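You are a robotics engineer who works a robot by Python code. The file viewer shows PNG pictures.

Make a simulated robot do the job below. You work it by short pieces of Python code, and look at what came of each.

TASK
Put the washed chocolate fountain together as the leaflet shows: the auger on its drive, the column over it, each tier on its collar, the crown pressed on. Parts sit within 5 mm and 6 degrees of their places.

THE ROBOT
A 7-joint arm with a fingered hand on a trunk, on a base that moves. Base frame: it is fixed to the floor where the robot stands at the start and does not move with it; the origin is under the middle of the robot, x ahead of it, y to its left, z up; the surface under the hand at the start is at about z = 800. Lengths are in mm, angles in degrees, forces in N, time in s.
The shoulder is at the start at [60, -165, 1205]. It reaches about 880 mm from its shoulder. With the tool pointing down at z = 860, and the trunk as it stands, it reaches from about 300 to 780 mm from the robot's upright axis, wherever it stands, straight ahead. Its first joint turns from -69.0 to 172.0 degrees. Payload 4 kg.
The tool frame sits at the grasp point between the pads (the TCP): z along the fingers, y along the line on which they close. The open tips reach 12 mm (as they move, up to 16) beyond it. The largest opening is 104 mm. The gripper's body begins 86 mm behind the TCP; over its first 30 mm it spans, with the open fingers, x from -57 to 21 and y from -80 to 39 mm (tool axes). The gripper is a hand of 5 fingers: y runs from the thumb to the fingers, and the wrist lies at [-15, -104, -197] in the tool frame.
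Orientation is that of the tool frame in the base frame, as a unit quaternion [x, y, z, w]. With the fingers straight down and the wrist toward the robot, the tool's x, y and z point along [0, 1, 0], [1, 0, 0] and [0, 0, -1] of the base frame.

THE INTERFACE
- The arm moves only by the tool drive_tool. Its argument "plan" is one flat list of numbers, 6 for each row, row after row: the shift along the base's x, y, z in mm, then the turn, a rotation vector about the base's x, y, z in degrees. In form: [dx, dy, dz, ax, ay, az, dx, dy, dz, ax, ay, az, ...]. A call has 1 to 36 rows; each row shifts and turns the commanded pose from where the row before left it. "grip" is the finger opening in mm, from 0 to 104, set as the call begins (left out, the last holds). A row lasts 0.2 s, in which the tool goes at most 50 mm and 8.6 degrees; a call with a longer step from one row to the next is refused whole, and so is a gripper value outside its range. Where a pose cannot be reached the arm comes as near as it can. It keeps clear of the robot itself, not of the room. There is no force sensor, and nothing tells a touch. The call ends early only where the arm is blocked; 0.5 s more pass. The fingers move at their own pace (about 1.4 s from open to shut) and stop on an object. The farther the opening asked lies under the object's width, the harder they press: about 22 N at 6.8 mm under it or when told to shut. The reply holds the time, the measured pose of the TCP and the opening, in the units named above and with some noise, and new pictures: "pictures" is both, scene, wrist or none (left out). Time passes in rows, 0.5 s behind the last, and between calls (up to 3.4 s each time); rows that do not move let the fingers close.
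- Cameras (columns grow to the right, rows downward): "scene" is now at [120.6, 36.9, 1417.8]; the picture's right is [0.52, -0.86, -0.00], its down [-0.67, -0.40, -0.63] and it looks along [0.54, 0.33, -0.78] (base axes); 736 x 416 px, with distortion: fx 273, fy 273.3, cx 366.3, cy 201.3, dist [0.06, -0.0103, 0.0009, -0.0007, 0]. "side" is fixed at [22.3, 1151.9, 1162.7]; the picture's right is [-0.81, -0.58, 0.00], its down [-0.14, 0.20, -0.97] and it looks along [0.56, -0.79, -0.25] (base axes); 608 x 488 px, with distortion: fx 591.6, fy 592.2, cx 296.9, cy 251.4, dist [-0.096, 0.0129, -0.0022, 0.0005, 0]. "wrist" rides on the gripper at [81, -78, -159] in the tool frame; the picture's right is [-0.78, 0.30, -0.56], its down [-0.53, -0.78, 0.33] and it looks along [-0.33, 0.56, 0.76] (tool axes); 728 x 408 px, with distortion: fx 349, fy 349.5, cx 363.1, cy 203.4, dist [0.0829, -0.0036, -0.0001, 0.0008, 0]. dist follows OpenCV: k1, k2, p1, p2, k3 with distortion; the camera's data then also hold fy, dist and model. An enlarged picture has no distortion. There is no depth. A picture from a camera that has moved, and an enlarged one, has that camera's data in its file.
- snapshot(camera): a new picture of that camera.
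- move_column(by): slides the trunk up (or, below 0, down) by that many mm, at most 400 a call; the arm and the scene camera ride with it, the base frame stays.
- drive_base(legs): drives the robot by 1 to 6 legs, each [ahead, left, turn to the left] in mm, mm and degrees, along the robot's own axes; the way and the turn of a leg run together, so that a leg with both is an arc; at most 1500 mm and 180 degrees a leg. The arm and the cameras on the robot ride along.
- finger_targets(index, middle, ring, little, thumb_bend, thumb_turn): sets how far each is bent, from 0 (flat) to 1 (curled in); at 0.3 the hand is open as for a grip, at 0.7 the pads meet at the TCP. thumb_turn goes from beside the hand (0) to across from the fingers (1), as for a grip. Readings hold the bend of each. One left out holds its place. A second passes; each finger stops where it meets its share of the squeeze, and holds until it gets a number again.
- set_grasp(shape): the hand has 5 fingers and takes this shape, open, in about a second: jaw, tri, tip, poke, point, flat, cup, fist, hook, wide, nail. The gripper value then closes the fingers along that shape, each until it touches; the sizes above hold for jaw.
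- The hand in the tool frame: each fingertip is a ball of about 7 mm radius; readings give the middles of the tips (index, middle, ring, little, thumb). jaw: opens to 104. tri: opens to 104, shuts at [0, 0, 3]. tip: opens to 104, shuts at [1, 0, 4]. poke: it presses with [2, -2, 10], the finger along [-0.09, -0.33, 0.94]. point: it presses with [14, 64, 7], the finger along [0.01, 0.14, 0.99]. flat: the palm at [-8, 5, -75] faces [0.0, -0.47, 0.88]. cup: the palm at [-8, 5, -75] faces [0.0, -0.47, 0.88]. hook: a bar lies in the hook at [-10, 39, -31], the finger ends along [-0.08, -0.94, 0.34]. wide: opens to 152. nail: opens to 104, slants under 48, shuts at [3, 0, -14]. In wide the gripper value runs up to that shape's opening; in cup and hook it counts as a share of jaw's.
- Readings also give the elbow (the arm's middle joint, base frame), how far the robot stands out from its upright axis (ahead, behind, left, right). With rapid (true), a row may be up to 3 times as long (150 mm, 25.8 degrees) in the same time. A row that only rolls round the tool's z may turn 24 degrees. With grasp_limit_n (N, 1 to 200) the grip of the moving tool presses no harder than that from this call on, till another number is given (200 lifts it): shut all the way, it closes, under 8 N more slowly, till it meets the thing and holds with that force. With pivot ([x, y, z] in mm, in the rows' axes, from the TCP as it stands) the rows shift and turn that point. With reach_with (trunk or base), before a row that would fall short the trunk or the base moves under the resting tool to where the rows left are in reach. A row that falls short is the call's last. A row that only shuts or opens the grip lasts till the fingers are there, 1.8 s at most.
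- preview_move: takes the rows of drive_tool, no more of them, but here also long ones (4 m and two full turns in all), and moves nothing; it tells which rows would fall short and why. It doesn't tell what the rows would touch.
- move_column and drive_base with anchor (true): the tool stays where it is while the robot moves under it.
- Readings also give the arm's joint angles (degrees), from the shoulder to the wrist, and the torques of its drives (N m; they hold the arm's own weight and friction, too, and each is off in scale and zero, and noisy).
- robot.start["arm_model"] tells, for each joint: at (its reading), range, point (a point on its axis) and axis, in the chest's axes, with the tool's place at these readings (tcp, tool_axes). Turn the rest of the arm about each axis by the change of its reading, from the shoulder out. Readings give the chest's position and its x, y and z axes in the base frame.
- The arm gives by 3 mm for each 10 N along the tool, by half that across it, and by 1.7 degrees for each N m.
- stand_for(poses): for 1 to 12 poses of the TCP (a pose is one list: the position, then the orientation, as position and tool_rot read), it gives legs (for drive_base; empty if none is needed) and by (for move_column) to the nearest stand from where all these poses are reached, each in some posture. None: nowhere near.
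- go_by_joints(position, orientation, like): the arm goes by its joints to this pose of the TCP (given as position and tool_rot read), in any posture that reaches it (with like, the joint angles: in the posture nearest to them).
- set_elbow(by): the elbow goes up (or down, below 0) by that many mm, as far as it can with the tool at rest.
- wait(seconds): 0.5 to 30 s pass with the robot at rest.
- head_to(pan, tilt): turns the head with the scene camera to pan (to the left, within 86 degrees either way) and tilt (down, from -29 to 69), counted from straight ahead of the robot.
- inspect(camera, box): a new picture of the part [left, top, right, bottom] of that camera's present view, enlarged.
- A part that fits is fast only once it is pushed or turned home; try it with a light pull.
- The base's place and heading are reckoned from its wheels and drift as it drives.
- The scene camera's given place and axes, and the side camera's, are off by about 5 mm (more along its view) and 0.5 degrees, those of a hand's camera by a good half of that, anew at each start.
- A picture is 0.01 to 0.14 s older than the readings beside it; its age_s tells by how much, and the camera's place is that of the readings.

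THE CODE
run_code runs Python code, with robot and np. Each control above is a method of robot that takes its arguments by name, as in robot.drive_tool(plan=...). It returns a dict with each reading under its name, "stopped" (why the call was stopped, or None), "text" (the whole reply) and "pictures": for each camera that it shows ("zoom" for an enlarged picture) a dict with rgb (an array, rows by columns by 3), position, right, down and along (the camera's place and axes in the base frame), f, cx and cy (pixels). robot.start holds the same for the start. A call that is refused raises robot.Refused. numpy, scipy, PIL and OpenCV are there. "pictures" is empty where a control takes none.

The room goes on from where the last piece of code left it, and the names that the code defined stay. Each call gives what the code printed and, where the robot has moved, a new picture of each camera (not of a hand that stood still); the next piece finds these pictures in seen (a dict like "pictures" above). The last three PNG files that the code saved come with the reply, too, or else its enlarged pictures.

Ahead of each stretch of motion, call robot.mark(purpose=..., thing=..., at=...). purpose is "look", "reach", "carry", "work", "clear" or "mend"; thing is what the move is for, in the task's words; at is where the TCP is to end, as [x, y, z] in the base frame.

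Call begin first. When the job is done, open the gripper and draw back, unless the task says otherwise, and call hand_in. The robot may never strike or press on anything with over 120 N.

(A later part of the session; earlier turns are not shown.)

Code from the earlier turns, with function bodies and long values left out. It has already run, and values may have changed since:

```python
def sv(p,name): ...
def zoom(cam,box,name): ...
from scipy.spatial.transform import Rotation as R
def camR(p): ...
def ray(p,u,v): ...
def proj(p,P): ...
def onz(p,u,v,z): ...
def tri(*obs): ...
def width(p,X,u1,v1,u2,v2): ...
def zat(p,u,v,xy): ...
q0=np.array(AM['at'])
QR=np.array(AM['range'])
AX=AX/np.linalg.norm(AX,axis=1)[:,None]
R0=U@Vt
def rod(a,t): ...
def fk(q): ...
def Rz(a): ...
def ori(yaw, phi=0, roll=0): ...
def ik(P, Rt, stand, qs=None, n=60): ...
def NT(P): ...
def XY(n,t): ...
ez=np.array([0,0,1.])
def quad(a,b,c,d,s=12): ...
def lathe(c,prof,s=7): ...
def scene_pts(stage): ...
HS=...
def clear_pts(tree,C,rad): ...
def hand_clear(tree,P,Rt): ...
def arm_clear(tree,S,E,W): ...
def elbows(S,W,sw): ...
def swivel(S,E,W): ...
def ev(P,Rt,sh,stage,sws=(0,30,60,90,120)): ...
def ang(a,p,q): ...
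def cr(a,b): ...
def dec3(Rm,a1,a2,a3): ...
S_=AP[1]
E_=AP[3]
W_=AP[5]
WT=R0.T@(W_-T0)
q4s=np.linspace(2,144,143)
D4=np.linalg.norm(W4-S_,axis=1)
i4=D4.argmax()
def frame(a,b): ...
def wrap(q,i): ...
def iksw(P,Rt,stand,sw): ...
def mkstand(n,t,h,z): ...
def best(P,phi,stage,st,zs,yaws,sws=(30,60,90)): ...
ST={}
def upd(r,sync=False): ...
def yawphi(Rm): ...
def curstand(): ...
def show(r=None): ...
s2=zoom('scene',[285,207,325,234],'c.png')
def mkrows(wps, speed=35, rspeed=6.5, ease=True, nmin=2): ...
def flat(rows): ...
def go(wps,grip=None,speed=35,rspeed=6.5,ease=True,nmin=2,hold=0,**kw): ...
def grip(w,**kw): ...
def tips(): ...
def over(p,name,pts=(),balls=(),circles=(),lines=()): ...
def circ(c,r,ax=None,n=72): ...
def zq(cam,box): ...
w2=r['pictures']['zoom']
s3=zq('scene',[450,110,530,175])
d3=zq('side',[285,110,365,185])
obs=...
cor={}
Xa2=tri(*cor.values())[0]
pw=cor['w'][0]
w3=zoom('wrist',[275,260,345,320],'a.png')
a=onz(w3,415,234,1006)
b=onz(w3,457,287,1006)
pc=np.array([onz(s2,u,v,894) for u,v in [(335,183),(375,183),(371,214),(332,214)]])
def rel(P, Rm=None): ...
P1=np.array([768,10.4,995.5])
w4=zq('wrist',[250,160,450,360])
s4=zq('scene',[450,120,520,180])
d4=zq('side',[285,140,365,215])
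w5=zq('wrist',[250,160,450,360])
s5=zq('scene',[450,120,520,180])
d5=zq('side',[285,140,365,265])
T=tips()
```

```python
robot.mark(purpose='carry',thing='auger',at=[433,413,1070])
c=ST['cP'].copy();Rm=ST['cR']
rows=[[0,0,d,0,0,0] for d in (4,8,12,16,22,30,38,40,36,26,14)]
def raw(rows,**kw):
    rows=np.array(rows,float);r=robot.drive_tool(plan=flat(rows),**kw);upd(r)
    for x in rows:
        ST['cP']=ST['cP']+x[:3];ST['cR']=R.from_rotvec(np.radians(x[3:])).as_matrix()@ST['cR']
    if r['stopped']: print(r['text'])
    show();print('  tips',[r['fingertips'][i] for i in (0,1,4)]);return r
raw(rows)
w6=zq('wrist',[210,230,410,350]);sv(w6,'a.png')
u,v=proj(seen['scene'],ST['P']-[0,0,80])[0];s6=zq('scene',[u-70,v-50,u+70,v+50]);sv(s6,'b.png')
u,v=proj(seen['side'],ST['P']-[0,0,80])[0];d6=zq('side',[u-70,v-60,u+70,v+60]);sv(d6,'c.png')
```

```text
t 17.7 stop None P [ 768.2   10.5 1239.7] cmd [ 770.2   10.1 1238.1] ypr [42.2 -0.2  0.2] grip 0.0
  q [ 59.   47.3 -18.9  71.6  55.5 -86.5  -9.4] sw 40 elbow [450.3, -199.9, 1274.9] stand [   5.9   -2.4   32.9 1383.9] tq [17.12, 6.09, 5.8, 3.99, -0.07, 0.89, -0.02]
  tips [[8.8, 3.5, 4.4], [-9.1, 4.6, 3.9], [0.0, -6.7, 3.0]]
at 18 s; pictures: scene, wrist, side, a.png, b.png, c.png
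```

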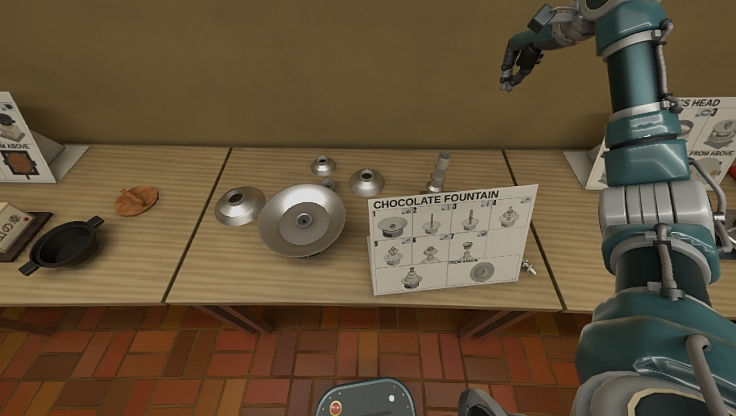

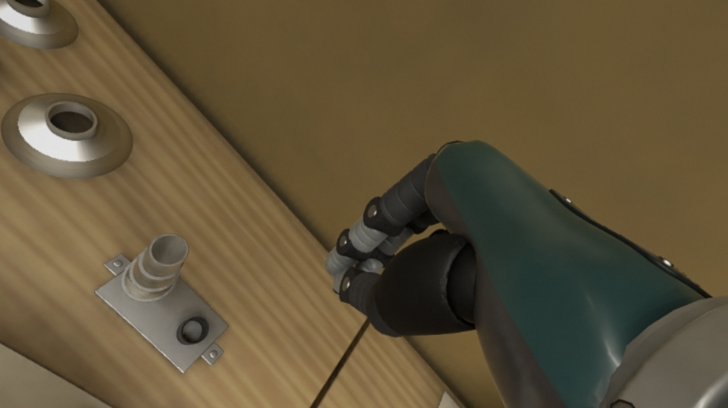

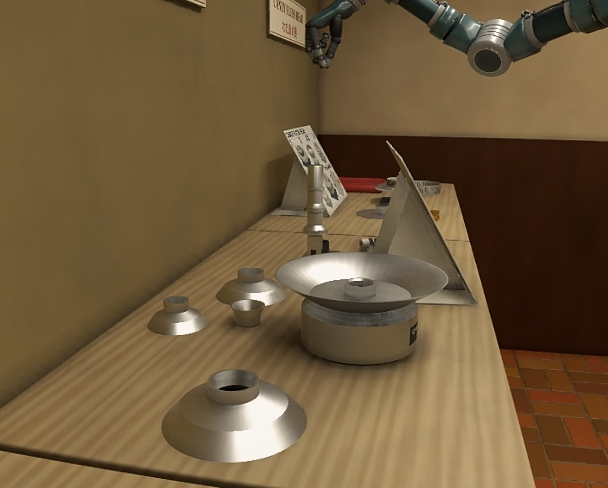

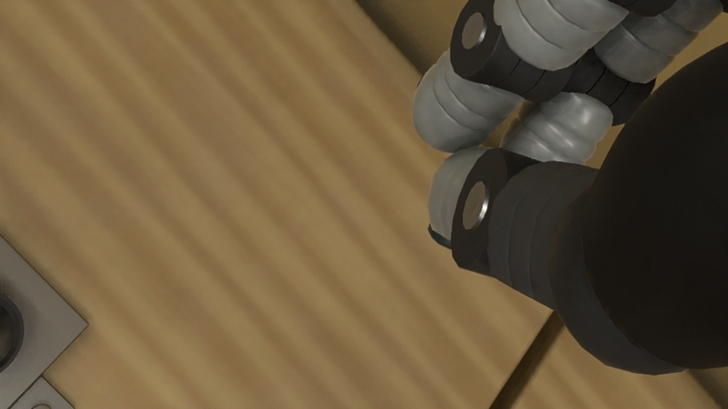

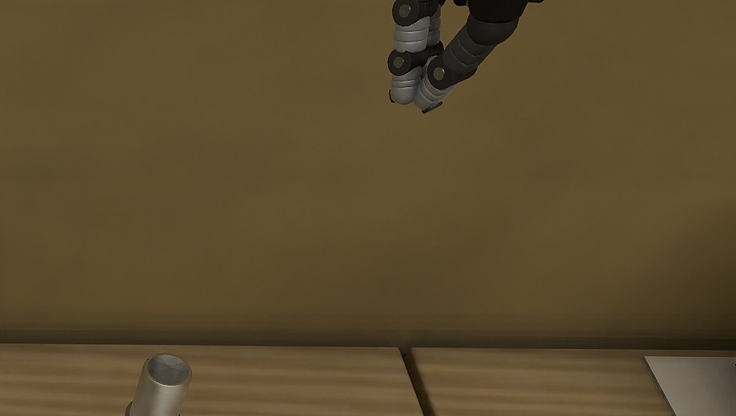

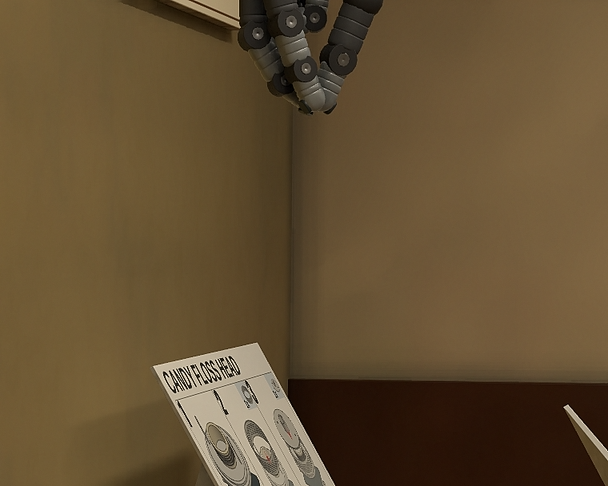

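```python
s7=zoom('scene',[495,240,565,295],'a.png')
d7=zoom('side',[340,215,410,270],'b.png')
r=robot.snapshot(camera='wrist');sv(r['pictures']['wrist'],'c.png')
print(r.keys())
```

```text
dict_keys(['stopped', 'text', 'taken', 'pictures'])
at 18 s; pictures: a.png, b.png, c.png
```

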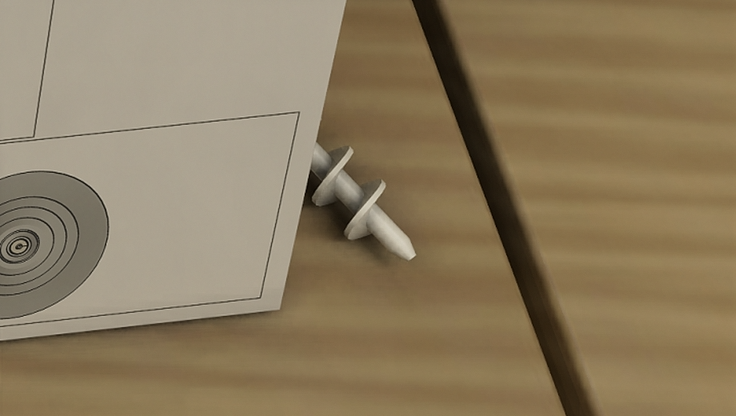

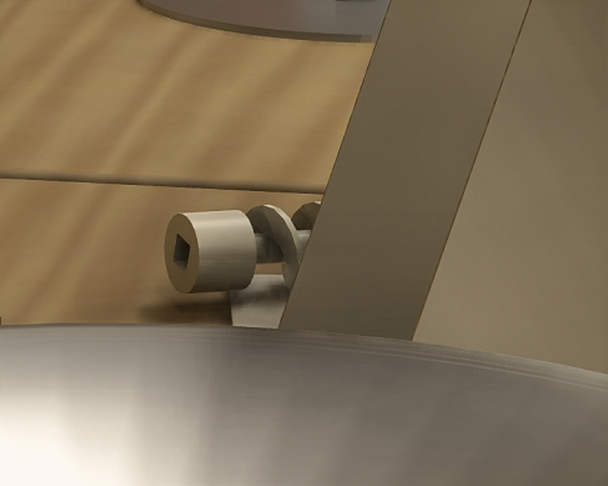

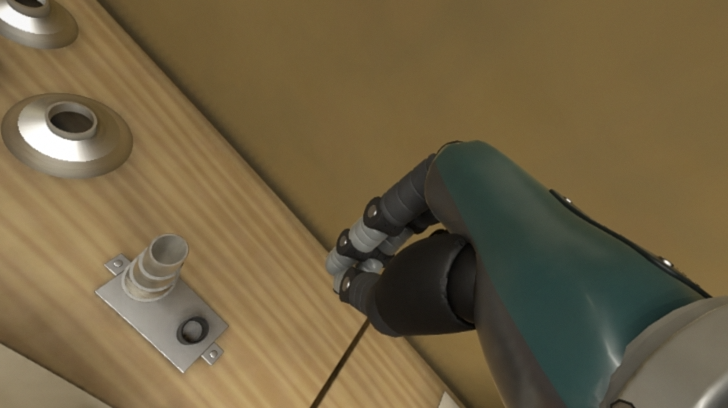

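```python
for z in (813,817,821):
    A=onz(s7,413,257,z);B=onz(d7,181,252,z);print(z,'tip',A,NT(A),'hub',B,NT(B),np.linalg.norm(A-B))
a=onz(s7,413,257,815);b=onz(s7,318,157,815);print('dir',np.degrees(np.arctan2(*(b-a)[[1,0]])))
SC2=seen['scene']
print('leaflet BR',onz(s7,281,310,803),'TR',onz(SC2,539,184,1066),'TL',onz(SC2,369,197,1066),'BL',onz(SC2,374,295,803))
print('plate rear right corner',onz(d7,229,274,803),NT(onz(d7,229,274,803)),'rear edge',onz(d7,232,326,803))
d8=zoom('side',[340,130,500,320],'a.png')
d9=zoom('side',[270,120,360,225],'b.png')
s8=zoom('scene',[0,85,110,190],'c.png')
```

```text
813 tip [ 597.7 -258.4  813. ] [ 447.3 -473.5  813. ] hub [ 726.7 -114.4  813. ] [ 622.6 -392.2  813. ] 193.2515494700925
817 tip [ 595.3 -256.8  817. ] [ 445.6 -471.1  817. ] hub [718.6 -99.9 817. ] [ 620.9 -375.7  817. ] 199.515219341493
821 tip [ 592.8 -255.1  821. ] [ 444.  -468.6  821. ] hub [710.6 -85.5 821. ] [ 619.3 -359.2  821. ] 206.54349277132755
dir 54.08561247857897
leaflet BR [ 560.1 -218.5  803. ] TR [ 685.3 -141.2 1066. ] TL [ 475.7  217.9 1066. ] BL [345.2 141.1 803. ]
plate rear right corner [ 721.9 -134.9  803. ] [ 610.1 -409.1  803. ] rear edge [691.5 -81.7 803. ]
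at 18 s; pictures: a.png, b.png, c.png
```

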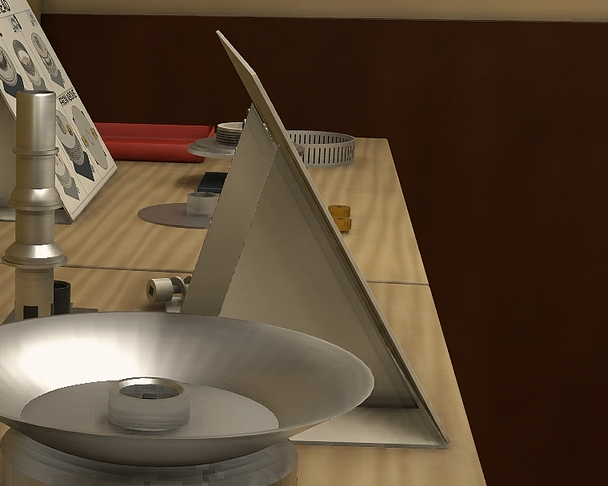

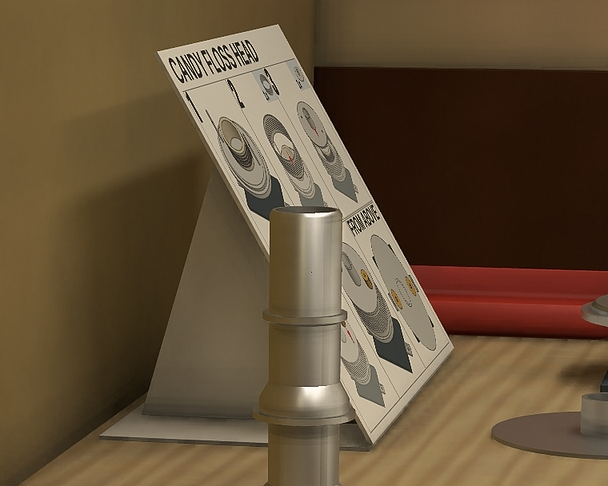

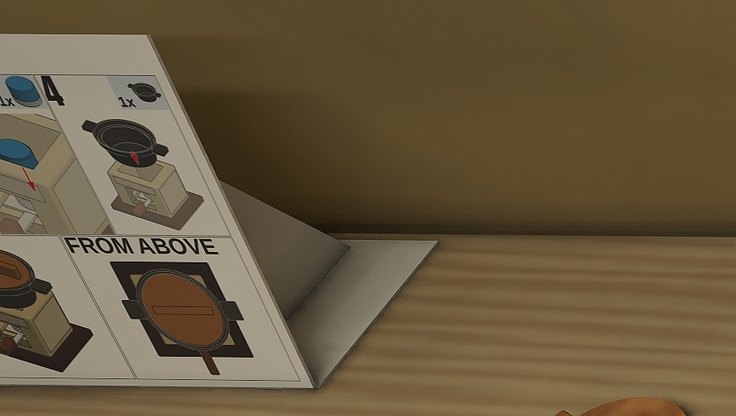

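```python
TL,TR,BR,BL=np.array([475.7,217.9,1066.]),np.array([685.3,-141.2,1066.]),np.array([560,-218.5,803.]),np.array([345.2,141.1,803.])
lb=np.array([0.858,0.513,0]);ll=np.array([-0.513,0.858,0])
def wedge(b0,b1):
    f0,f1=BR+ll*b0,BR+ll*b1;top=(TR-BR)*.76
    return np.vstack([quad(f0+top,f1+top,f1+lb*175,f0+lb*175,8),quad(f0,f0+top,f0+top,f0+lb*175,8),quad(f1,f1+top,f1+top,f1+lb*175,8)])
LEAF=np.vstack([quad(TL,TR,BR,BL,6),wedge(70,350)])
COL=np.array([733.5,92,0]);AUG=np.array([768,10.4,0]);FO=np.array([434,413,0])
TREES=[scene_pts(s) for s in range(6)]
TIP=np.array([595.3,-256.8,816]);ua=np.array([np.cos(np.radians(54)),np.sin(np.radians(54)),0])
# hand with fingers at an opening of about 50
HS2=np.array([[-15,-104,-197,52],[-15,-74,-157,40],[-15,-53,-129,38],[-15,-35,-105,35],[-35,-5,-92,22],[0,-5,-92,22],[-35,25,-75,18],[3,25,-78,18],[5,-40,-75,18],[2,-42,-45,13],[0,-43,-18,10],[10,33,-65,12],[10,45,-35,10],[9,43,-14,9],[-9,48,-35,10],[-48,30,-35,11],[-27,30,-30,11],[85,-84,-168,27]],float)
def hc(tree,P,Rt,H=None):
    H=HS2 if H is None else H
    return tree.query(P+H[:,:3]@Rt.T)[0]-H[:,3]
for s in (60,80,100,120,140):
  for roll in (0,-10,-20,10):
    c=hc(TREES[0],TIP+ua*s+4*ez,ori(144,0,roll));print(s,roll,'min %.0f at %d'%(c.min(),c.argmin()),(ori(144,0,roll)@WT).round())
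```

```text
60 0 min -11 at 7 [ 93. -49. 197.]
60 -10 min -2 at 12 [120. -68. 176.]
60 -20 min -2 at 12 [143. -85. 150.]
60 10 min -16 at 7 [ 64. -28. 212.]
80 0 min -2 at 7 [ 93. -49. 197.]
80 -10 min 4 at 7 [120. -68. 176.]
80 -20 min 13 at 11 [143. -85. 150.]
80 10 min -4 at 7 [ 64. -28. 212.]
100 0 min 14 at 7 [ 93. -49. 197.]
100 -10 min 18 at 7 [120. -68. 176.]
100 -20 min 24 at 11 [143. -85. 150.]
100 10 min 11 at 5 [ 64. -28. 212.]
120 0 min 17 at 14 [ 93. -49. 197.]
120 -10 min 23 at 15 [120. -68. 176.]
120 -20 min 30 at 15 [143. -85. 150.]
120 10 min 8 at 6 [ 64. -28. 212.]
140 0 min 9 at 14 [ 93. -49. 197.]
140 -10 min 15 at 14 [120. -68. 176.]
140 -20 min 23 at 14 [143. -85. 150.]
140 10 min 2 at 6 [ 64. -28. 212.]
at 18 s; pictures: none, as the robot has not moved
```

```python
npl=np.cross(TR-BR,TL-TR);npl/=np.linalg.norm(npl)
for u,v in [(277,150),(250,108)]:
    o,d=ray(d8,u,v);P=o+d*((BR+lb*4-o)@npl)/(d@npl);print('wedge top',(P-BR)@lb,(P-BR)@ll,P[2])
G=TIP+ua*110+4*ez;RG=ori(144,0,-10)
def rate(P,Rt,st,stage=0,sws=(30,50,70,90)):
    rr=[iksw(P,Rt,st,sw) for sw in sws]
    if rr[0] is None:return None
    return [int(x[1]) for x in rr],[int(arm_clear(TREES[stage],*x[2:])) for x in rr],int(np.linalg.norm(rr[0][4]-rr[0][2]))
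for n_,t_,h in [(0,0,10),(80,0,10),(120,-100,10),(120,-200,10),(120,-300,10),(100,-400,10),(100,-500,10),(100,-600,10),(120,-200,25),(120,-300,25)]:
    for z in (1200,1300):
        st=mkstand(n_,t_,h,z);print((n_,t_,h,z),rate(G,RG,st),'| F',[rate(FO+1010*ez,ori(psi-90,90),st,1,(50,)) for psi in (30,60,90)])
```

```text
wedge top 127.98619537863611 435.33728518587486 1016.4154285409938
wedge top 128.37151497105333 232.59599630351954 1020.9242809860312
(0, 0, 10, 1200) None | F [([-3], [78], 553), ([1], [75], 461), ([7], [48], 426)]
(0, 0, 10, 1300) None | F [([2], [79], 598), ([-4], [79], 513), ([-3], [53], 482)]
(80, 0, 10, 1200) ([-14, -7, 0, 7], [17, 33, 44, 50], 626) | F [([-13], [17], 519), ([3], [12], 422), ([6], [39], 373)]
(80, 0, 10, 1300) None | F [([-8], [76], 566), ([-5], [71], 478), ([-5], [48], 436)]
(120, -100, 10, 1200) ([-15, -3, 9, 21], [42, 66, 79, 84], 541) | F [([-12], [40], 595), ([0], [-4], 490), ([3], [-10], 420)]
(120, -100, 10, 1300) ([-6, 3, 14, 24], [45, 61, 72, 78], 586) | F [([-10], [79], 636), ([-2], [56], 539), ([-5], [40], 477)]
(120, -200, 10, 1200) ([-9, 5, 19, 32], [68, 88, 93, 93], 497) | F [None, ([-5], [44], 578), ([0], [1], 500)]
(120, -200, 10, 1300) ([0, 11, 23, 35], [68, 83, 90, 93], 546) | F [None, ([-6], [79], 621), ([-1], [42], 549)]
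(120, -300, 10, 1200) ([0, 15, 30, 44], [57, 93, 93, 93], 471) | F [None, None, ([-6], [39], 586)]
(120, -300, 10, 1300) ([7, 20, 34, 47], [88, 93, 93, 93], 522) | F [None, None, ([-5], [49], 628)]
(100, -400, 10, 1200) ([9, 24, 39, 43], [58, 93, 93, 93], 484) | F [None, None, None]
(100, -400, 10, 1300) ([17, 30, 43, 44], [93, 93, 93, 93], 534) | F [None, None, None]
(100, -500, 10, 1200) ([18, 33, 47, 43], [63, 93, 93, 93], 499) | F [None, None, None]
(100, -500, 10, 1300) ([26, 39, 51, 42], [93, 93, 93, 93], 548) | F [None, None, None]
(100, -600, 10, 1200) ([27, 39, 44, 41], [79, 93, 93, 93], 533) | F [None, None, None]
(100, -600, 10, 1300) ([28, 35, 39, 38], [93, 93, 93, 93], 579) | F [None, None, None]
(120, -200, 25, 1200) ([-12, 2, 17, 31], [60, 84, 92, 93], 478) | F [None, ([-3], [2], 546), ([1], [-33], 465)]
(120, -200, 25, 1300) ([-4, 8, 21, 34], [61, 79, 88, 92], 529) | F [None, ([1], [64], 591), ([-3], [27], 517)]
(120, -300, 25, 1200) ([-3, 12, 28, 41], [49, 93, 93, 93], 445) | F [None, ([-10], [79], 639), ([-3], [3], 552)]
(120, -300, 25, 1300) ([4, 18, 32, 46], [83, 93, 93, 93], 499) | F [None, None, ([2], [43], 596)]
at 18 s; pictures: none, as the robot has not moved
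```

```python
a,b,c=[onz(s8,u,v,803) for u,v in [(438,241),(348,246),(316,388)]];e=(a-c)/np.linalg.norm(a-c);print('depth',np.linalg.norm(a-c),'wedge a',(b-c)@e,'inset',np.linalg.norm(np.cross(b-c,e)))
a,b,c=[onz(d9,u,v,803) for u,v in [(99,436),(143,415),(375,447)]];e=(a-c)/np.linalg.norm(a-c);print('depth',np.linalg.norm(a-c),'wedge a',(b-c)@e,'inset',np.linalg.norm(np.cross(b-c,e)))
for st in (mkstand(0,0,10,1250),mkstand(120,-150,20,1300),mkstand(60,150,10,1250)):
  for psi in (20,50,80):
    for sw in (10,40,70):
        r=iksw(FO+1010*ez,ori(psi-90,90),st,sw)
        if r is not None: print(np.array(st),psi,sw,r[0],int(r[1]),int(arm_clear(TREES[1],*r[2:])))
print(iksw(G,RG,mkstand(120,-150,20,1300),70)[0])
```

```text
depth 190.88528253602013 wedge a 182.8769198577749 inset 86.20366462252846
depth 195.64497810169715 wedge a 184.42862258956137 inset 85.86849506044175
[   0.     0.    33.3 1250. ] 20 10 [  32.   -25.8  -48.6   52.6  -81.4 -103.6  177.9] -5 79
[   0.     0.    33.3 1250. ] 20 40 [  44.   -19.4  -71.2   52.6  -52.7 -116.1 -176.5] -4 79
[   0.     0.    33.3 1250. ] 20 70 [  57.4  -17.7  -94.1   52.6  -19.5 -124.1 -163.8] -9 79
[   0.     0.    33.3 1250. ] 50 10 [ 18.2  -8.7 -49.9  85.7 -76.7 -72.9 165.5] 6 79
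[   0.     0.    33.3 1250. ] 50 40 [ 35.4   1.1 -71.5  85.7 -56.2 -92.1 173.8] -1 79
[   0.     0.    33.3 1250. ] 50 70 [  54.9    3.4  -95.    85.7  -32.  -106.7 -171. ] 0 79
[   0.     0.    33.3 1250. ] 80 10 [ 10.7   1.9 -37.9 100.  -54.3 -34.2 148.3] 23 79
[   0.     0.    33.3 1250. ] 80 40 [ 27.8  16.4 -60.9 100.  -50.8 -53.1 169. ] 3 79
[   0.     0.    33.3 1250. ] 80 70 [  50.5   22.3  -88.9  100.   -41.   -70.1 -172.5] 0 71
[ 169.5  -90.4   43.3 1300. ] 50 10 [  21.6  -22.5  -60.5   59.8  -81.4  -92.9 -179.4] -7 79
[ 169.5  -90.4   43.3 1300. ] 50 40 [  36.1  -17.8  -81.9   59.8  -54.5 -107.  -173.6] -1 76
[ 169.5  -90.4   43.3 1300. ] 50 70 [  51.2  -18.5 -103.6   59.8  -23.8 -116.7 -160.9] -1 61
[ 169.5  -90.4   43.3 1300. ] 80 10 [ 12.6  -5.  -56.5  86.3 -77.3 -57.9 171.3] 0 74
[ 169.5  -90.4   43.3 1300. ] 80 40 [ 30.9   2.6 -78.8  86.3 -59.  -77.4 179.7] -7 48
[ 169.5  -90.4   43.3 1300. ] 80 70 [  50.7    2.5 -102.3   86.3  -38.6  -93.3 -166.4] 5 14
[  -4.1  161.6   33.3 1250. ] 20 10 [  12.8   -2.8  -50.8   96.4  -85.1 -102.6  163.1] 8 79
[  -4.1  161.6   33.3 1250. ] 20 40 [  31.8    7.5  -72.6   96.4  -62.7 -124.6  170. ] -9 59
[  -4.1  161.6   33.3 1250. ] 20 70 [  53.6    9.6  -96.8   96.4  -28.  -141.2 -168.1] -26 24
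[  -4.1  161.6   33.3 1250. ] 50 10 [ -0.3  10.4 -43.7 115.8 -74.5 -68.1 160.3] 11 79
[  -4.1  161.6   33.3 1250. ] 50 40 [ 20.9  24.5 -67.4 115.8 -61.2 -92.3 170.1] 1 79
[  -4.1  161.6   33.3 1250. ] 50 70 [  48.1   27.9  -96.9  115.8  -42.5 -112.9 -173.5] -1 51
[  -4.1  161.6   33.3 1250. ] 80 10 [-12.   11.6 -19.4 122.5 -32.8 -22.  127.9] 21 79
[  -4.1  161.6   33.3 1250. ] 80 40 [  1.7  33.8 -40.8 122.5 -52.7 -41.2 166. ] 6 79
[  -4.1  161.6   33.3 1250. ] 80 70 [  30.3   47.5  -75.8  122.5  -52.4  -62.9 -173.3] -1 77
[  -6.8   51.7    2.2   73.3   96.   -97.4 -118.6]
at 18 s; pictures: none, as the robot has not moved
```

```python
def iksw(P,Rt,stand,sw,br=-1):
    Rb=Rz(stand[2]);o=np.array([stand[0],stand[1],stand[3]]);p=Rb.T@(P-o);Rr=Rb.T@Rt
    W=p+Rr@WT;d=np.linalg.norm(W-S_)
    if d>650 or d<D4[-1]:return None
    q4=np.interp(-d,-D4[i4:],q4s[i4:]);R4=rod(AX[3],np.radians(q4-q0[3]));W1=E_+R4@(W_-E_)
    E=elbows(S_,W,sw)
    Rs=frame(W-S_,E-S_)@frame(W1-S_,E_-S_).T
    mg=lambda q,i:np.minimum(q-QR[i,0],QR[i,1]-q).min()
    i1=[0,1,2];i2=[4,5,6]
    a=max([wrap(x+q0[i1],i1) for x in dec3(Rs,*AX[:3])],key=lambda q:mg(q,i1))
    bs=[wrap(x+q0[i2],i2) for x in dec3((Rs@R4).T@Rr@R0.T,*AX[4:])]
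    b=max(bs,key=lambda q:q[1]*br) if br else max(bs,key=lambda q:mg(q,i2))
    q=np.r_[a,q4,b]
    return q,mg(q,list(range(7))),Rb@S_+o,Rb@E+o,Rb@W+o
LEAF=np.vstack([quad(TL,TR,BR,BL,6),wedge(84,333)]);TREES=[scene_pts(s) for s in range(6)]
for st in (mkstand(70,-400,10,1384),mkstand(70,-500,10,1384),mkstand(70,-500,0,1384)):
    for sw in (30,50,70):
        r=iksw(G,RG,st,sw);print(np.array(st),sw,r[0],int(r[1]),int(arm_clear(TREES[0],*r[2:])))
print()
for st in (mkstand(30,50,10,1384),mkstand(30,150,10,1384),mkstand(30,150,10,1250)):
  for psi in (30,55,80):
    for sw in (10,40):
        r=iksw(FO+1000*ez,ori(psi-90,90),st,sw,1)
        if r is not None: print(np.array(st),psi,sw,r[0],int(r[1]),int(arm_clear(TREES[1],*r[2:])))
```

```text
[ 222.3 -340.    33.3 1384. ] 30 [  26.2   15.5  -21.    52.7   68.7  -89.6 -110.5] 25 91
[ 222.3 -340.    33.3 1384. ] 50 [  30.8   22.9  -40.6   52.7   86.4  -80.7 -108.6] 34 93
[ 222.3 -340.    33.3 1384. ] 70 [  38.3   28.3  -61.9   52.7  104.4  -71.6 -109.5] 43 93
[ 261.8 -431.9   33.3 1384. ] 30 [  31.9    8.5  -32.1   47.    71.7  -80.9 -104.9] 31 93
[ 261.8 -431.9   33.3 1384. ] 50 [  37.2   14.2  -51.6   47.    89.7  -72.9 -103.5] 37 93
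[ 261.8 -431.9   33.3 1384. ] 70 [  44.2   17.8  -72.1   47.   108.5  -64.8 -104.9] 40 93
[ 261.8 -431.9   23.3 1384. ] 30 [  39.6   -2.1  -40.8   32.6   73.2  -79.5 -110.5] 20 93
[ 261.8 -431.9   23.3 1384. ] 50 [  43.8    1.3  -60.1   32.6   92.1  -73.8 -109.8] 24 93
[ 261.8 -431.9   23.3 1384. ] 70 [  48.9    3.2  -79.5   32.6  111.7  -68.1 -111. ] 26 93

[   7.8   57.8   33.3 1384. ] 30 10 [ 18.9 -14.  -54.   54.   98.5  93.3  13.7] 8 73
[   7.8   57.8   33.3 1384. ] 30 40 [ 31.1  -8.7 -78.6  54.  126.1 106.2  19. ] 8 73
[   7.8   57.8   33.3 1384. ] 55 10 [  8.5   0.  -50.1  76.3  92.9  64.4   9.1] 23 73
[   7.8   57.8   33.3 1384. ] 55 40 [ 24.4   8.2 -75.5  76.3 114.9  82.8  13.8] 31 73
[   7.8   57.8   33.3 1384. ] 80 10 [  1.4   6.5 -36.2  85.2  81.3  26.7  16.6] 29 73
[   7.8   57.8   33.3 1384. ] 80 40 [ 16.6  19.3 -62.4  85.2 102.2  47.4  17.7] 42 73
[ -31.7  149.7   33.3 1384. ] 30 10 [  9.2  -0.3 -47.9  75.1  96.4  86.9   8.4] 22 73
[ -31.7  149.7   33.3 1384. ] 30 40 [ 24.6   8.4 -73.4  75.1 120.6 104.6  14.3] 10 73
[ -31.7  149.7   33.3 1384. ] 55 10 [ -1.9   8.8 -38.1  89.5  90.4  53.5   9.3] 31 73
[ -31.7  149.7   33.3 1384. ] 55 40 [ 14.5  21.6 -64.6  89.5 109.5  74.8  13.4] 40 73
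[ -31.7  149.7   33.3 1384. ] 80 10 [ -8.8   8.8 -18.7  93.2  56.1  12.3  40.2] 31 73
[ -31.7  149.7   33.3 1384. ] 80 40 [  2.6  26.9 -43.8  93.2  91.3  33.9  24.2] 49 73
[ -31.7  149.7   33.3 1250. ] 30 10 [ 10.3   0.7 -46.6  99.   98.8  88.7 -15.5] 23 73
[ -31.7  149.7   33.3 1250. ] 30 40 [ 29.1  12.5 -69.2  99.  119.1 110.8  -7.9] 4 73
[ -31.7  149.7   33.3 1250. ] 55 10 [ -0.8   9.6 -36.8 113.1 109.1  56.4 -19.9] 30 73
[ -31.7  149.7   33.3 1250. ] 55 40 [ 18.2  25.8 -60.6 113.1 120.4  79.8  -8.4] 30 73
[ -31.7  149.7   33.3 1250. ] 80 10 [ -8.2   9.9 -17.3 117.  152.4  19.4 -56.5] 11 73
[ -31.7  149.7   33.3 1250. ] 80 40 [  4.2  31.9 -38.9 117.  128.4  37.3 -13.4] 27 73
at 18 s; pictures: none, as the robot has not moved
```

```python
robot.mark(purpose='mend',thing='auger',at=[660,-168,820])
upd(robot.drive_base(legs=[[0,-430,0]]),True);show()
sc3=seen['scene'] if False else ST['r']['pictures']['scene']
u,v=proj(sc3,G)[0];s9=zq('scene',[u-65,v-50,u+65,v+45]);over(s9,'a.png',pts=[TIP,TIP+ua*215,BR,TR,COL+1025*ez])
```

```text
t 21.5 stop None P [1006.6 -363.  1239.7] cmd [1006.6 -363.  1239.7] ypr [41.8 -0.1  0.2] grip 0.0
  q [ 59.   47.2 -18.9  71.9  55.4 -86.5  -9.1] sw 40 elbow [689.4, -570.4, 1274.7] stand [ 246.3 -373.2   32.5 1383.7] tq [16.97, 4.39, 5.68, 3.6, -0.04, 0.99, -0.2]
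at 22 s; pictures: scene, wrist, side, a.png
```

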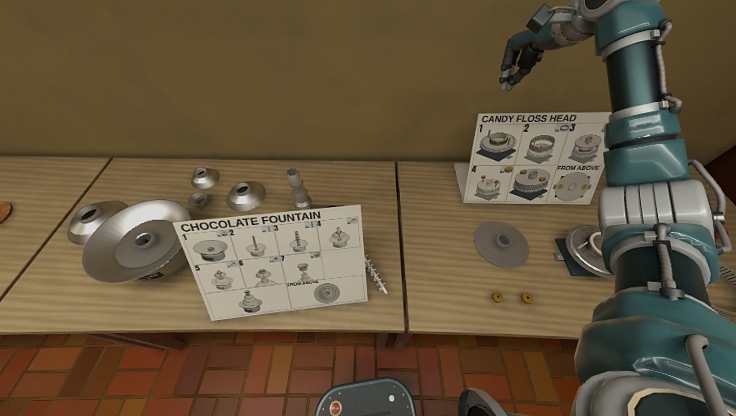

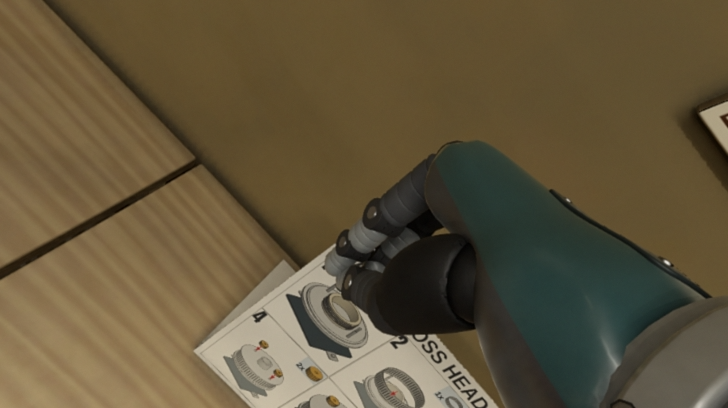

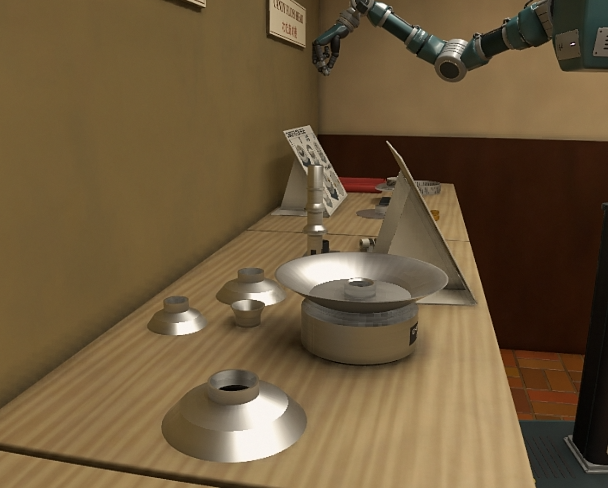

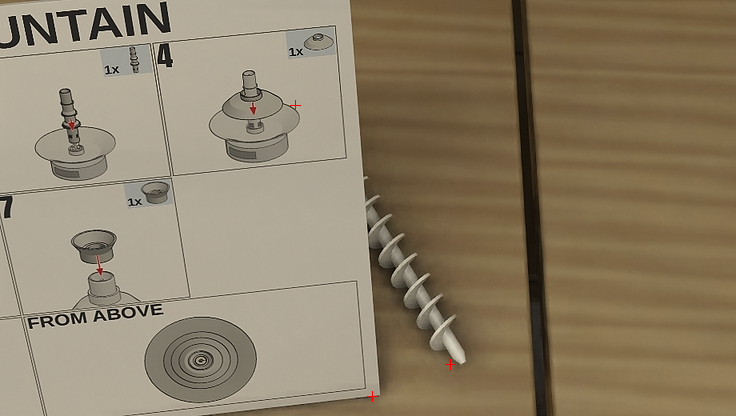

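```python
s10=zq('scene',[352,248,404,300]);sv(s10,'a.png')
s11=zq('scene',[340,195,390,235]);sv(s11,'b.png')
d10=zq('side',[352,230,386,258]);sv(d10,'c.png')
print('tip',onz(s9,462,361,814),'shaft',onz(s9,371,210,816),'BR',onz(s9,380,396,803),'TR',onz(sc3,360,204,1066),'TL',onz(sc3,173,223,1066))
```

```text
tip [ 601.1 -262.6  814. ] shaft [ 670.2 -166.7  816. ] BR [ 562.2 -222.6  803. ] TR [ 688.9 -144.9 1066. ] TL [ 473.   207.6 1066. ]
at 22 s; pictures: a.png, b.png, c.png
```

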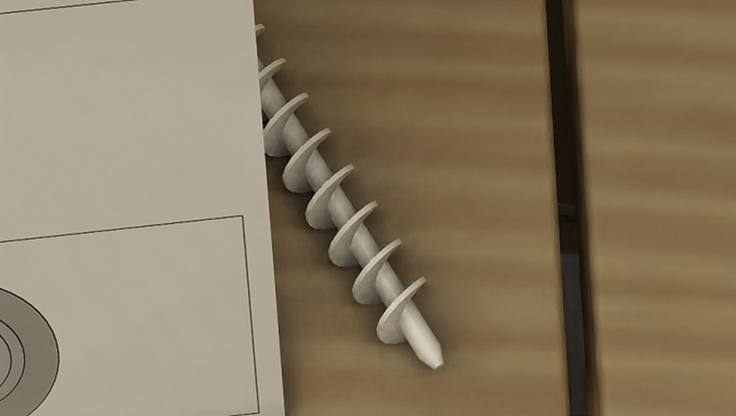

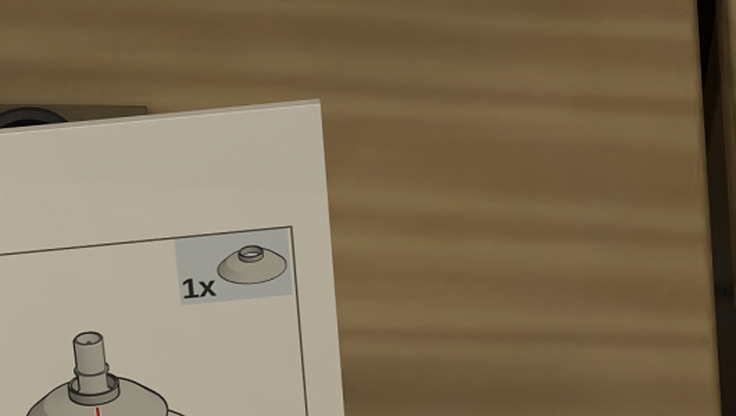

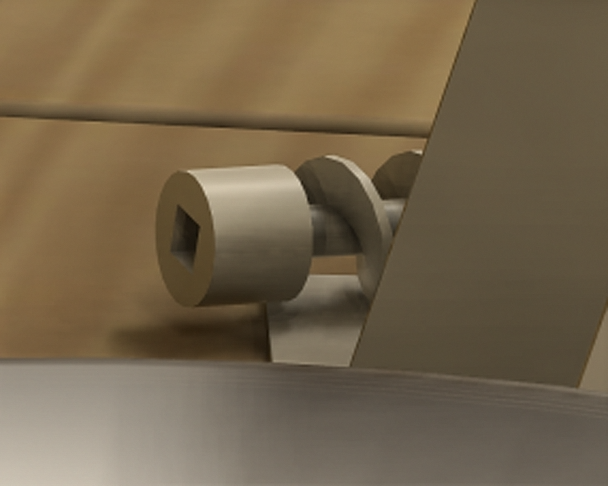

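```python
TIP=onz(s10,437,364,812.5);B2=onz(s10,272,100,816);ua=(B2-TIP)/np.linalg.norm(B2-TIP);print(TIP,ua.round(3).tolist(),np.degrees(np.arctan2(ua[1],ua[0])))
lft=np.cross(ez,ua);lft/=np.linalg.norm(lft);upv=np.cross(ua,lft)
def onplane(p,u,v,P0,n):
    o,d=ray(p,u,v);return o+d*((P0-o)@n)/(d@n)
for nm,L in (('right',[(425,279),(401,241),(376,203),(353,167),(329,130),(306,95),(285,60),(263,26)]),('left',[(378,330),(353,292),(329,254),(306,216),(283,181)])):
    print(nm,[(round((onplane(s10,u,v,TIP,upv)-TIP)@ua,1),round((onplane(s10,u,v,TIP,upv)-TIP)@lft,1)) for u,v in L])
HB=TIP+ua*215
sq=np.array([onplane(d10,u,v,HB,ua) for u,v in [(178,204),(200,224),(193,270),(171,250)]]);c=sq.mean(0);print('hub',c,HB)
for i in range(4):
    e=sq[(i+1)%4]-sq[i];print(round(np.linalg.norm(e),1),round(np.degrees(np.arctan2(e@upv,e@lft)),1))
print('hub dia',width(d10,c,184,169,190,307))
dsh=np.array([2.8,-4,0]);TL,TR,BR,BL=TL+dsh,TR+dsh,BR+dsh,BL+dsh
LEAF=np.vstack([quad(TL,TR,BR,BL,5),wedge(84,333)]);TREES=[scene_pts(s) for s in range(6)]
YG=np.degrees(np.arctan2(ua[1],ua[0]))+90
for s in (104,120):
  for roll in (-8,-15):
    print(s,roll,[[int(hc(TREES[0],TIP+ua*s+3*ez+h*ez-lft*d,ori(YG,0,roll)).min()) for d in (0,15,30,50,80)] for h in (0,15,32,60)])
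```

```text
[ 601.4 -263.1  812.5] [0.568, 0.822, 0.031] 55.35913248919104
right [(np.float64(27.3), np.float64(-12.7)), (np.float64(43.3), np.float64(-12.7)), (np.float64(59.8), np.float64(-12.4)), (np.float64(75.6), np.float64(-12.4)), (np.float64(92.2), np.float64(-12.2)), (np.float64(108.3), np.float64(-12.0)), (np.float64(124.3), np.float64(-12.4)), (np.float64(140.4), np.float64(-12.3))]
left [(np.float64(20.5), np.float64(11.5)), (np.float64(36.4), np.float64(12.0)), (np.float64(52.4), np.float64(12.2)), (np.float64(68.6), np.float64(12.0)), (np.float64(84.1), np.float64(12.5))]
hub [702.9 -72.2 824.6] [723.5 -86.3 819.2]
8.5 -10.0
8.2 -101.1
8.5 170.3
8.3 78.8
hub dia 22.7
104 -8 [[20, 28, 39, 55, 79], [13, 21, 32, 49, 73], [5, 14, 26, 42, 67], [-8, 2, 16, 31, 58]]
104 -15 [[25, 33, 44, 58, 82], [17, 27, 38, 51, 76], [9, 19, 30, 44, 70], [-3, 9, 17, 34, 62]]
120 -8 [[33, 39, 47, 62, 86], [25, 32, 40, 55, 80], [17, 23, 33, 48, 73], [3, 10, 21, 38, 62]]
120 -15 [[36, 44, 53, 67, 88], [29, 36, 46, 60, 82], [20, 28, 38, 52, 75], [7, 15, 27, 40, 65]]
at 22 s; pictures: none, as the robot has not moved
```

```python
def check(wps,tree,H=None,speed=35,rspeed=6.5,br=0,sws=(40,60)):
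    rows,poses=mkrows(wps,speed,rspeed)
    c=[hc(tree,P,Rm,H).min() for P,Rm in poses];print('rows',len(rows),'hand clear',np.array(c).round().astype(int).tolist())
    pv=robot.preview_move(plan=flat(rows[:36]));print(pv['text'].split('\nfingertips')[0])
    return rows,poses
RG=ori(YG,0,-10);G=TIP+ua*116.3-RG[:,2]*3
print(G,'candy TL',onz(sc3,478,113,1066))
wps=[(np.array([830,-300,1080.]),ori(108,0,-6)),(G-lft*75+55*ez,RG)]
rows,poses=check(wps,TREES[0],HS,speed=42,rspeed=7.5)
```

```text
[ 667.9 -167.7  819.1] candy TL [1143.5 -326.3 1066. ]
rows 17 hand clear [402, 394, 369, 339, 308, 276, 244, 211, 179, 150, 125, 102, 84, 68, 56, 51, 50]
every row is in reach
at 22 s; pictures: scene, wrist, side
```

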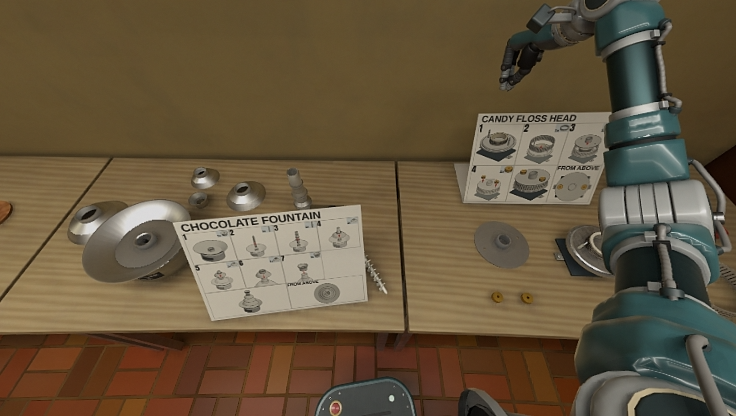

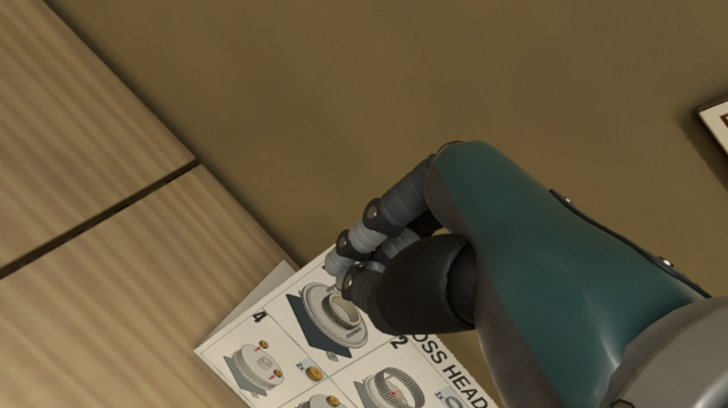

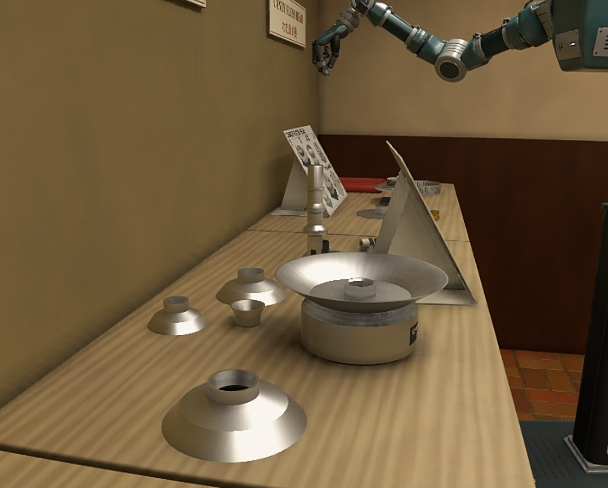

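```python
robot.mark(purpose='mend',thing='auger',at=[float(x) for x in G])
go(wps,grip=44,speed=42,rspeed=7.5);print(ST['r']['fingertips'])
def zat_(cam,X,half_mm,aspect=None):
    p=robot.snapshot(camera=cam)['pictures'][cam];u,v=proj(p,X)[0];h=half_mm*p['f']/((np.array(X)-p['position'])@p['along'])
    H,Wd=p['rgb'].shape[:2];w=h*(aspect or Wd/H)
    box=[max(0,u-w),max(0,v-h),min(Wd,u+w),min(H,v+h)]
    return zq(cam,box)
T=tips()
w11=zat_('wrist',G+[20,-20,20],95);s12=zat_('scene',G+[20,-50,20],100);d11=zat_('side',ST['P']+[-20,20,-20],70)
for p,nm in ((w11,'a.png'),(s12,'b.png'),(d11,'c.png')): over(p,nm,pts=[TIP,TIP+ua*116.3,TIP+ua*215],balls=T[[0,1,4]])
```

```text
t 25.5 stop None P [ 728.4 -209.5  876.7] cmd [ 729.6 -210.4  874.1] ypr [145.4  -0.1 -10.1] grip 43.8
  q [  34.9   23.   -32.3   53.6   81.4  -91.6 -107.4] sw 43 elbow [610.4, -474.5, 1131.9] stand [ 243.2 -369.2   32.5 1383.4] tq [15.99, 2.78, 4.1, 4.71, 0.6, 0.02, -0.12]
[[8.2, 29.0, 3.6], [-8.8, 28.4, 2.7], [-25.2, -6.6, -55.6], [-36.5, -7.7, -62.5], [-0.1, -29.6, 2.6]]
at 26 s; pictures: scene, wrist, side, a.png, b.png, c.png
```

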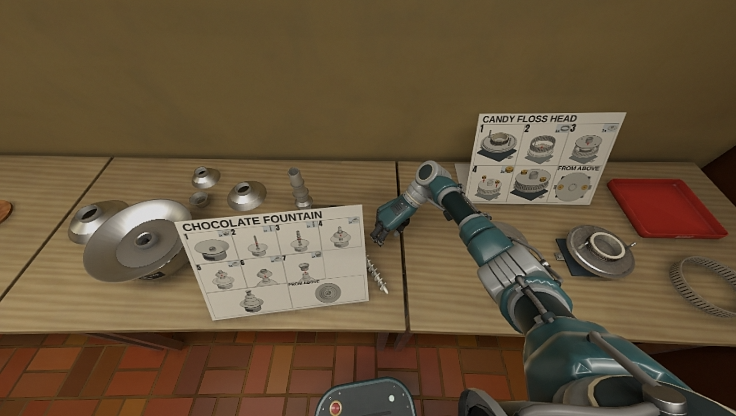

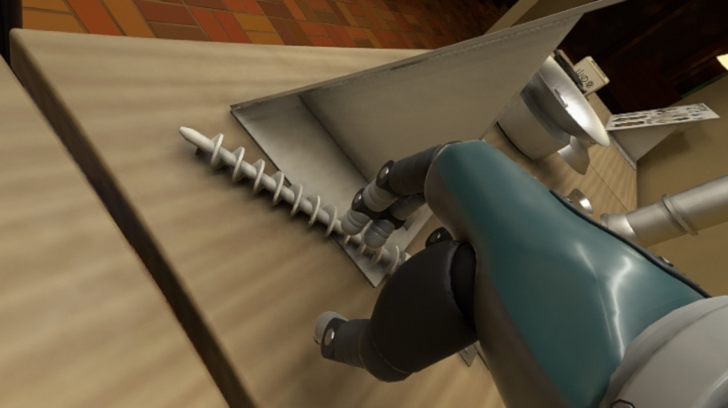

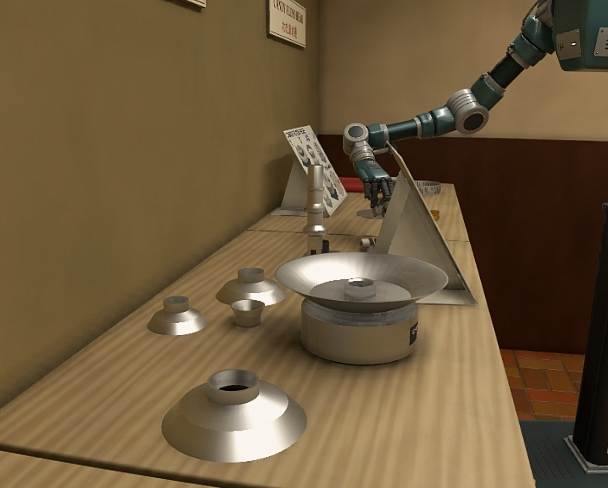

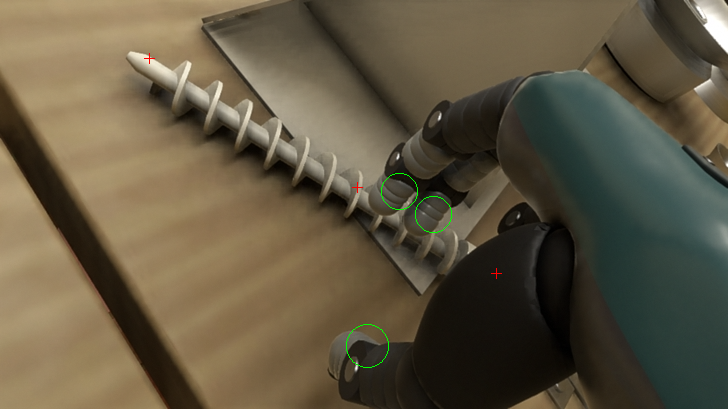

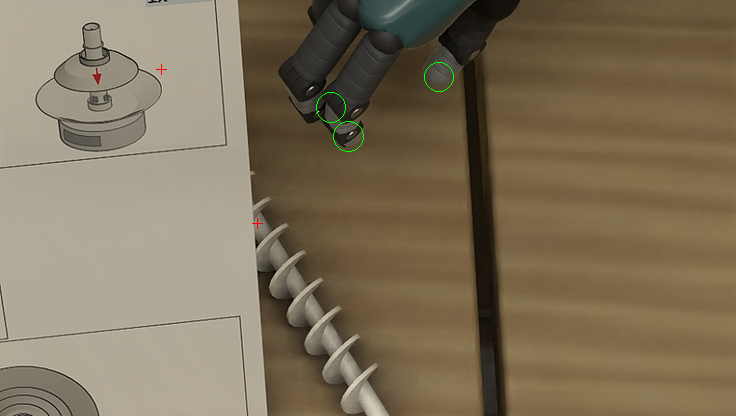

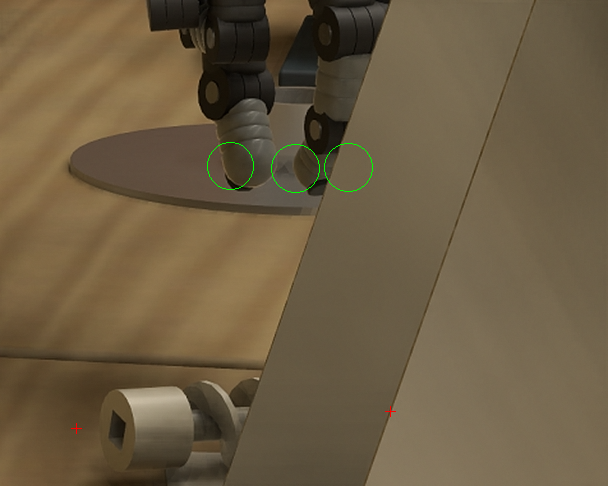

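```python
wf=zq('wrist',[330,195,420,255]);over(wf,'a.png',balls=T[[0,1]])
wa=zq('wrist',[170,110,370,250]);sv(wa,'b.png')
s13=zq('scene',[352,248,404,300]);sv(s13,'c.png')
print(proj(wf,T[[0,1]]),wf['f'],ST['R'].T@(wf['position']-ST['P']),(ST['R'].T@camR(wf).T).T.round(4).tolist())
```

```text
[[267.9 169.8]
 [419.8 271.1]] 2385.3 [  81.9  -78.5 -158.8] [[-0.7763, 0.2959, -0.5565], [-0.5345, -0.777, 0.3324], [-0.3341, 0.5555, 0.7614]]
at 26 s; pictures: a.png, b.png, c.png
```

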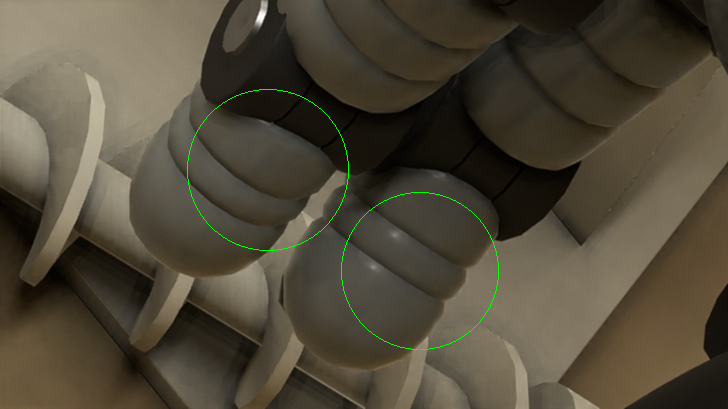

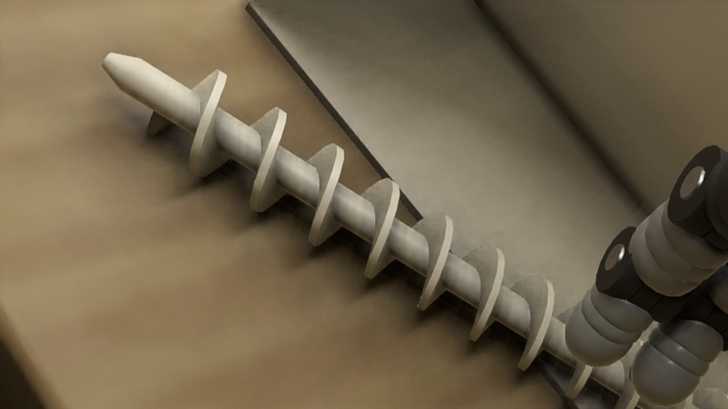

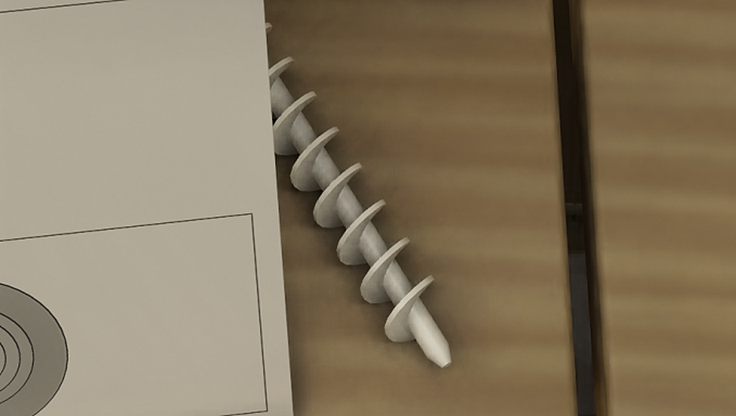

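```python
WAX=(ST['R'].T@camR(wf).T).T   # rows: right, down, along in tool
def wcam(p,off=None):
    q=dict(p);q['position']=ST['P']+ST['R']@(np.array([81,-78,-159.])+(WOFF if off is None else off))
    M=WAX@ST['R'].T;q['right'],q['down'],q['along']=M;return q
WOFF=np.zeros(3)
q=wcam(wf);offs=[]
for X,uv in zip(T[[0,1]],[(208,198),(362,291)]):
    o,d=ray(q,*uv);v=X-o;offs.append(ST['R'].T@(v-d*(v@d)))
print(offs,'earlier',ori(42.2).T@np.array([3.4,1.7,2.4])+[-1.1,-0.4,-0.6])
WOFF=np.mean(offs,0)
def planeof(p,a,b):
    o,d1=ray(p,*a);o,d2=ray(p,*b);n=np.cross(d1,d2);return o,n/np.linalg.norm(n)
for off in (np.zeros(3),WOFF):
    qa=wcam(wa,off)
    X,e=tri((qa,107,62),(s13,446,363));print('tip',X,e)
    o,n=planeof(s13,(446,363),(279,97))
    for uv in [(180,104),(404,241),(516,309)]:
        Y=onplane(qa,*uv,o,n);print('   ',Y,round(np.linalg.norm(Y-X),1))
```

```text
[array([-2.1,  3.3, -2.9]), array([-2.3,  2.6, -2.9])] earlier [-2.1  3.3 -3. ]
tip [ 601.  -266.7  810.7] [3.4, 3.4]
    [ 608.8 -254.1  809.2] 14.9
    [ 644.6 -202.1  811.3] 78.0
    [ 664.7 -172.9  812.7] 113.4
tip [ 600.3 -265.3  814.3] [1.8, 1.8]
    [ 609.2 -251.5  814.2] 16.4
    [ 644.8 -199.9  816.2] 79.1
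    [ 664.7 -170.9  817.6] 114.3
at 26 s; pictures: none, as the robot has not moved
```

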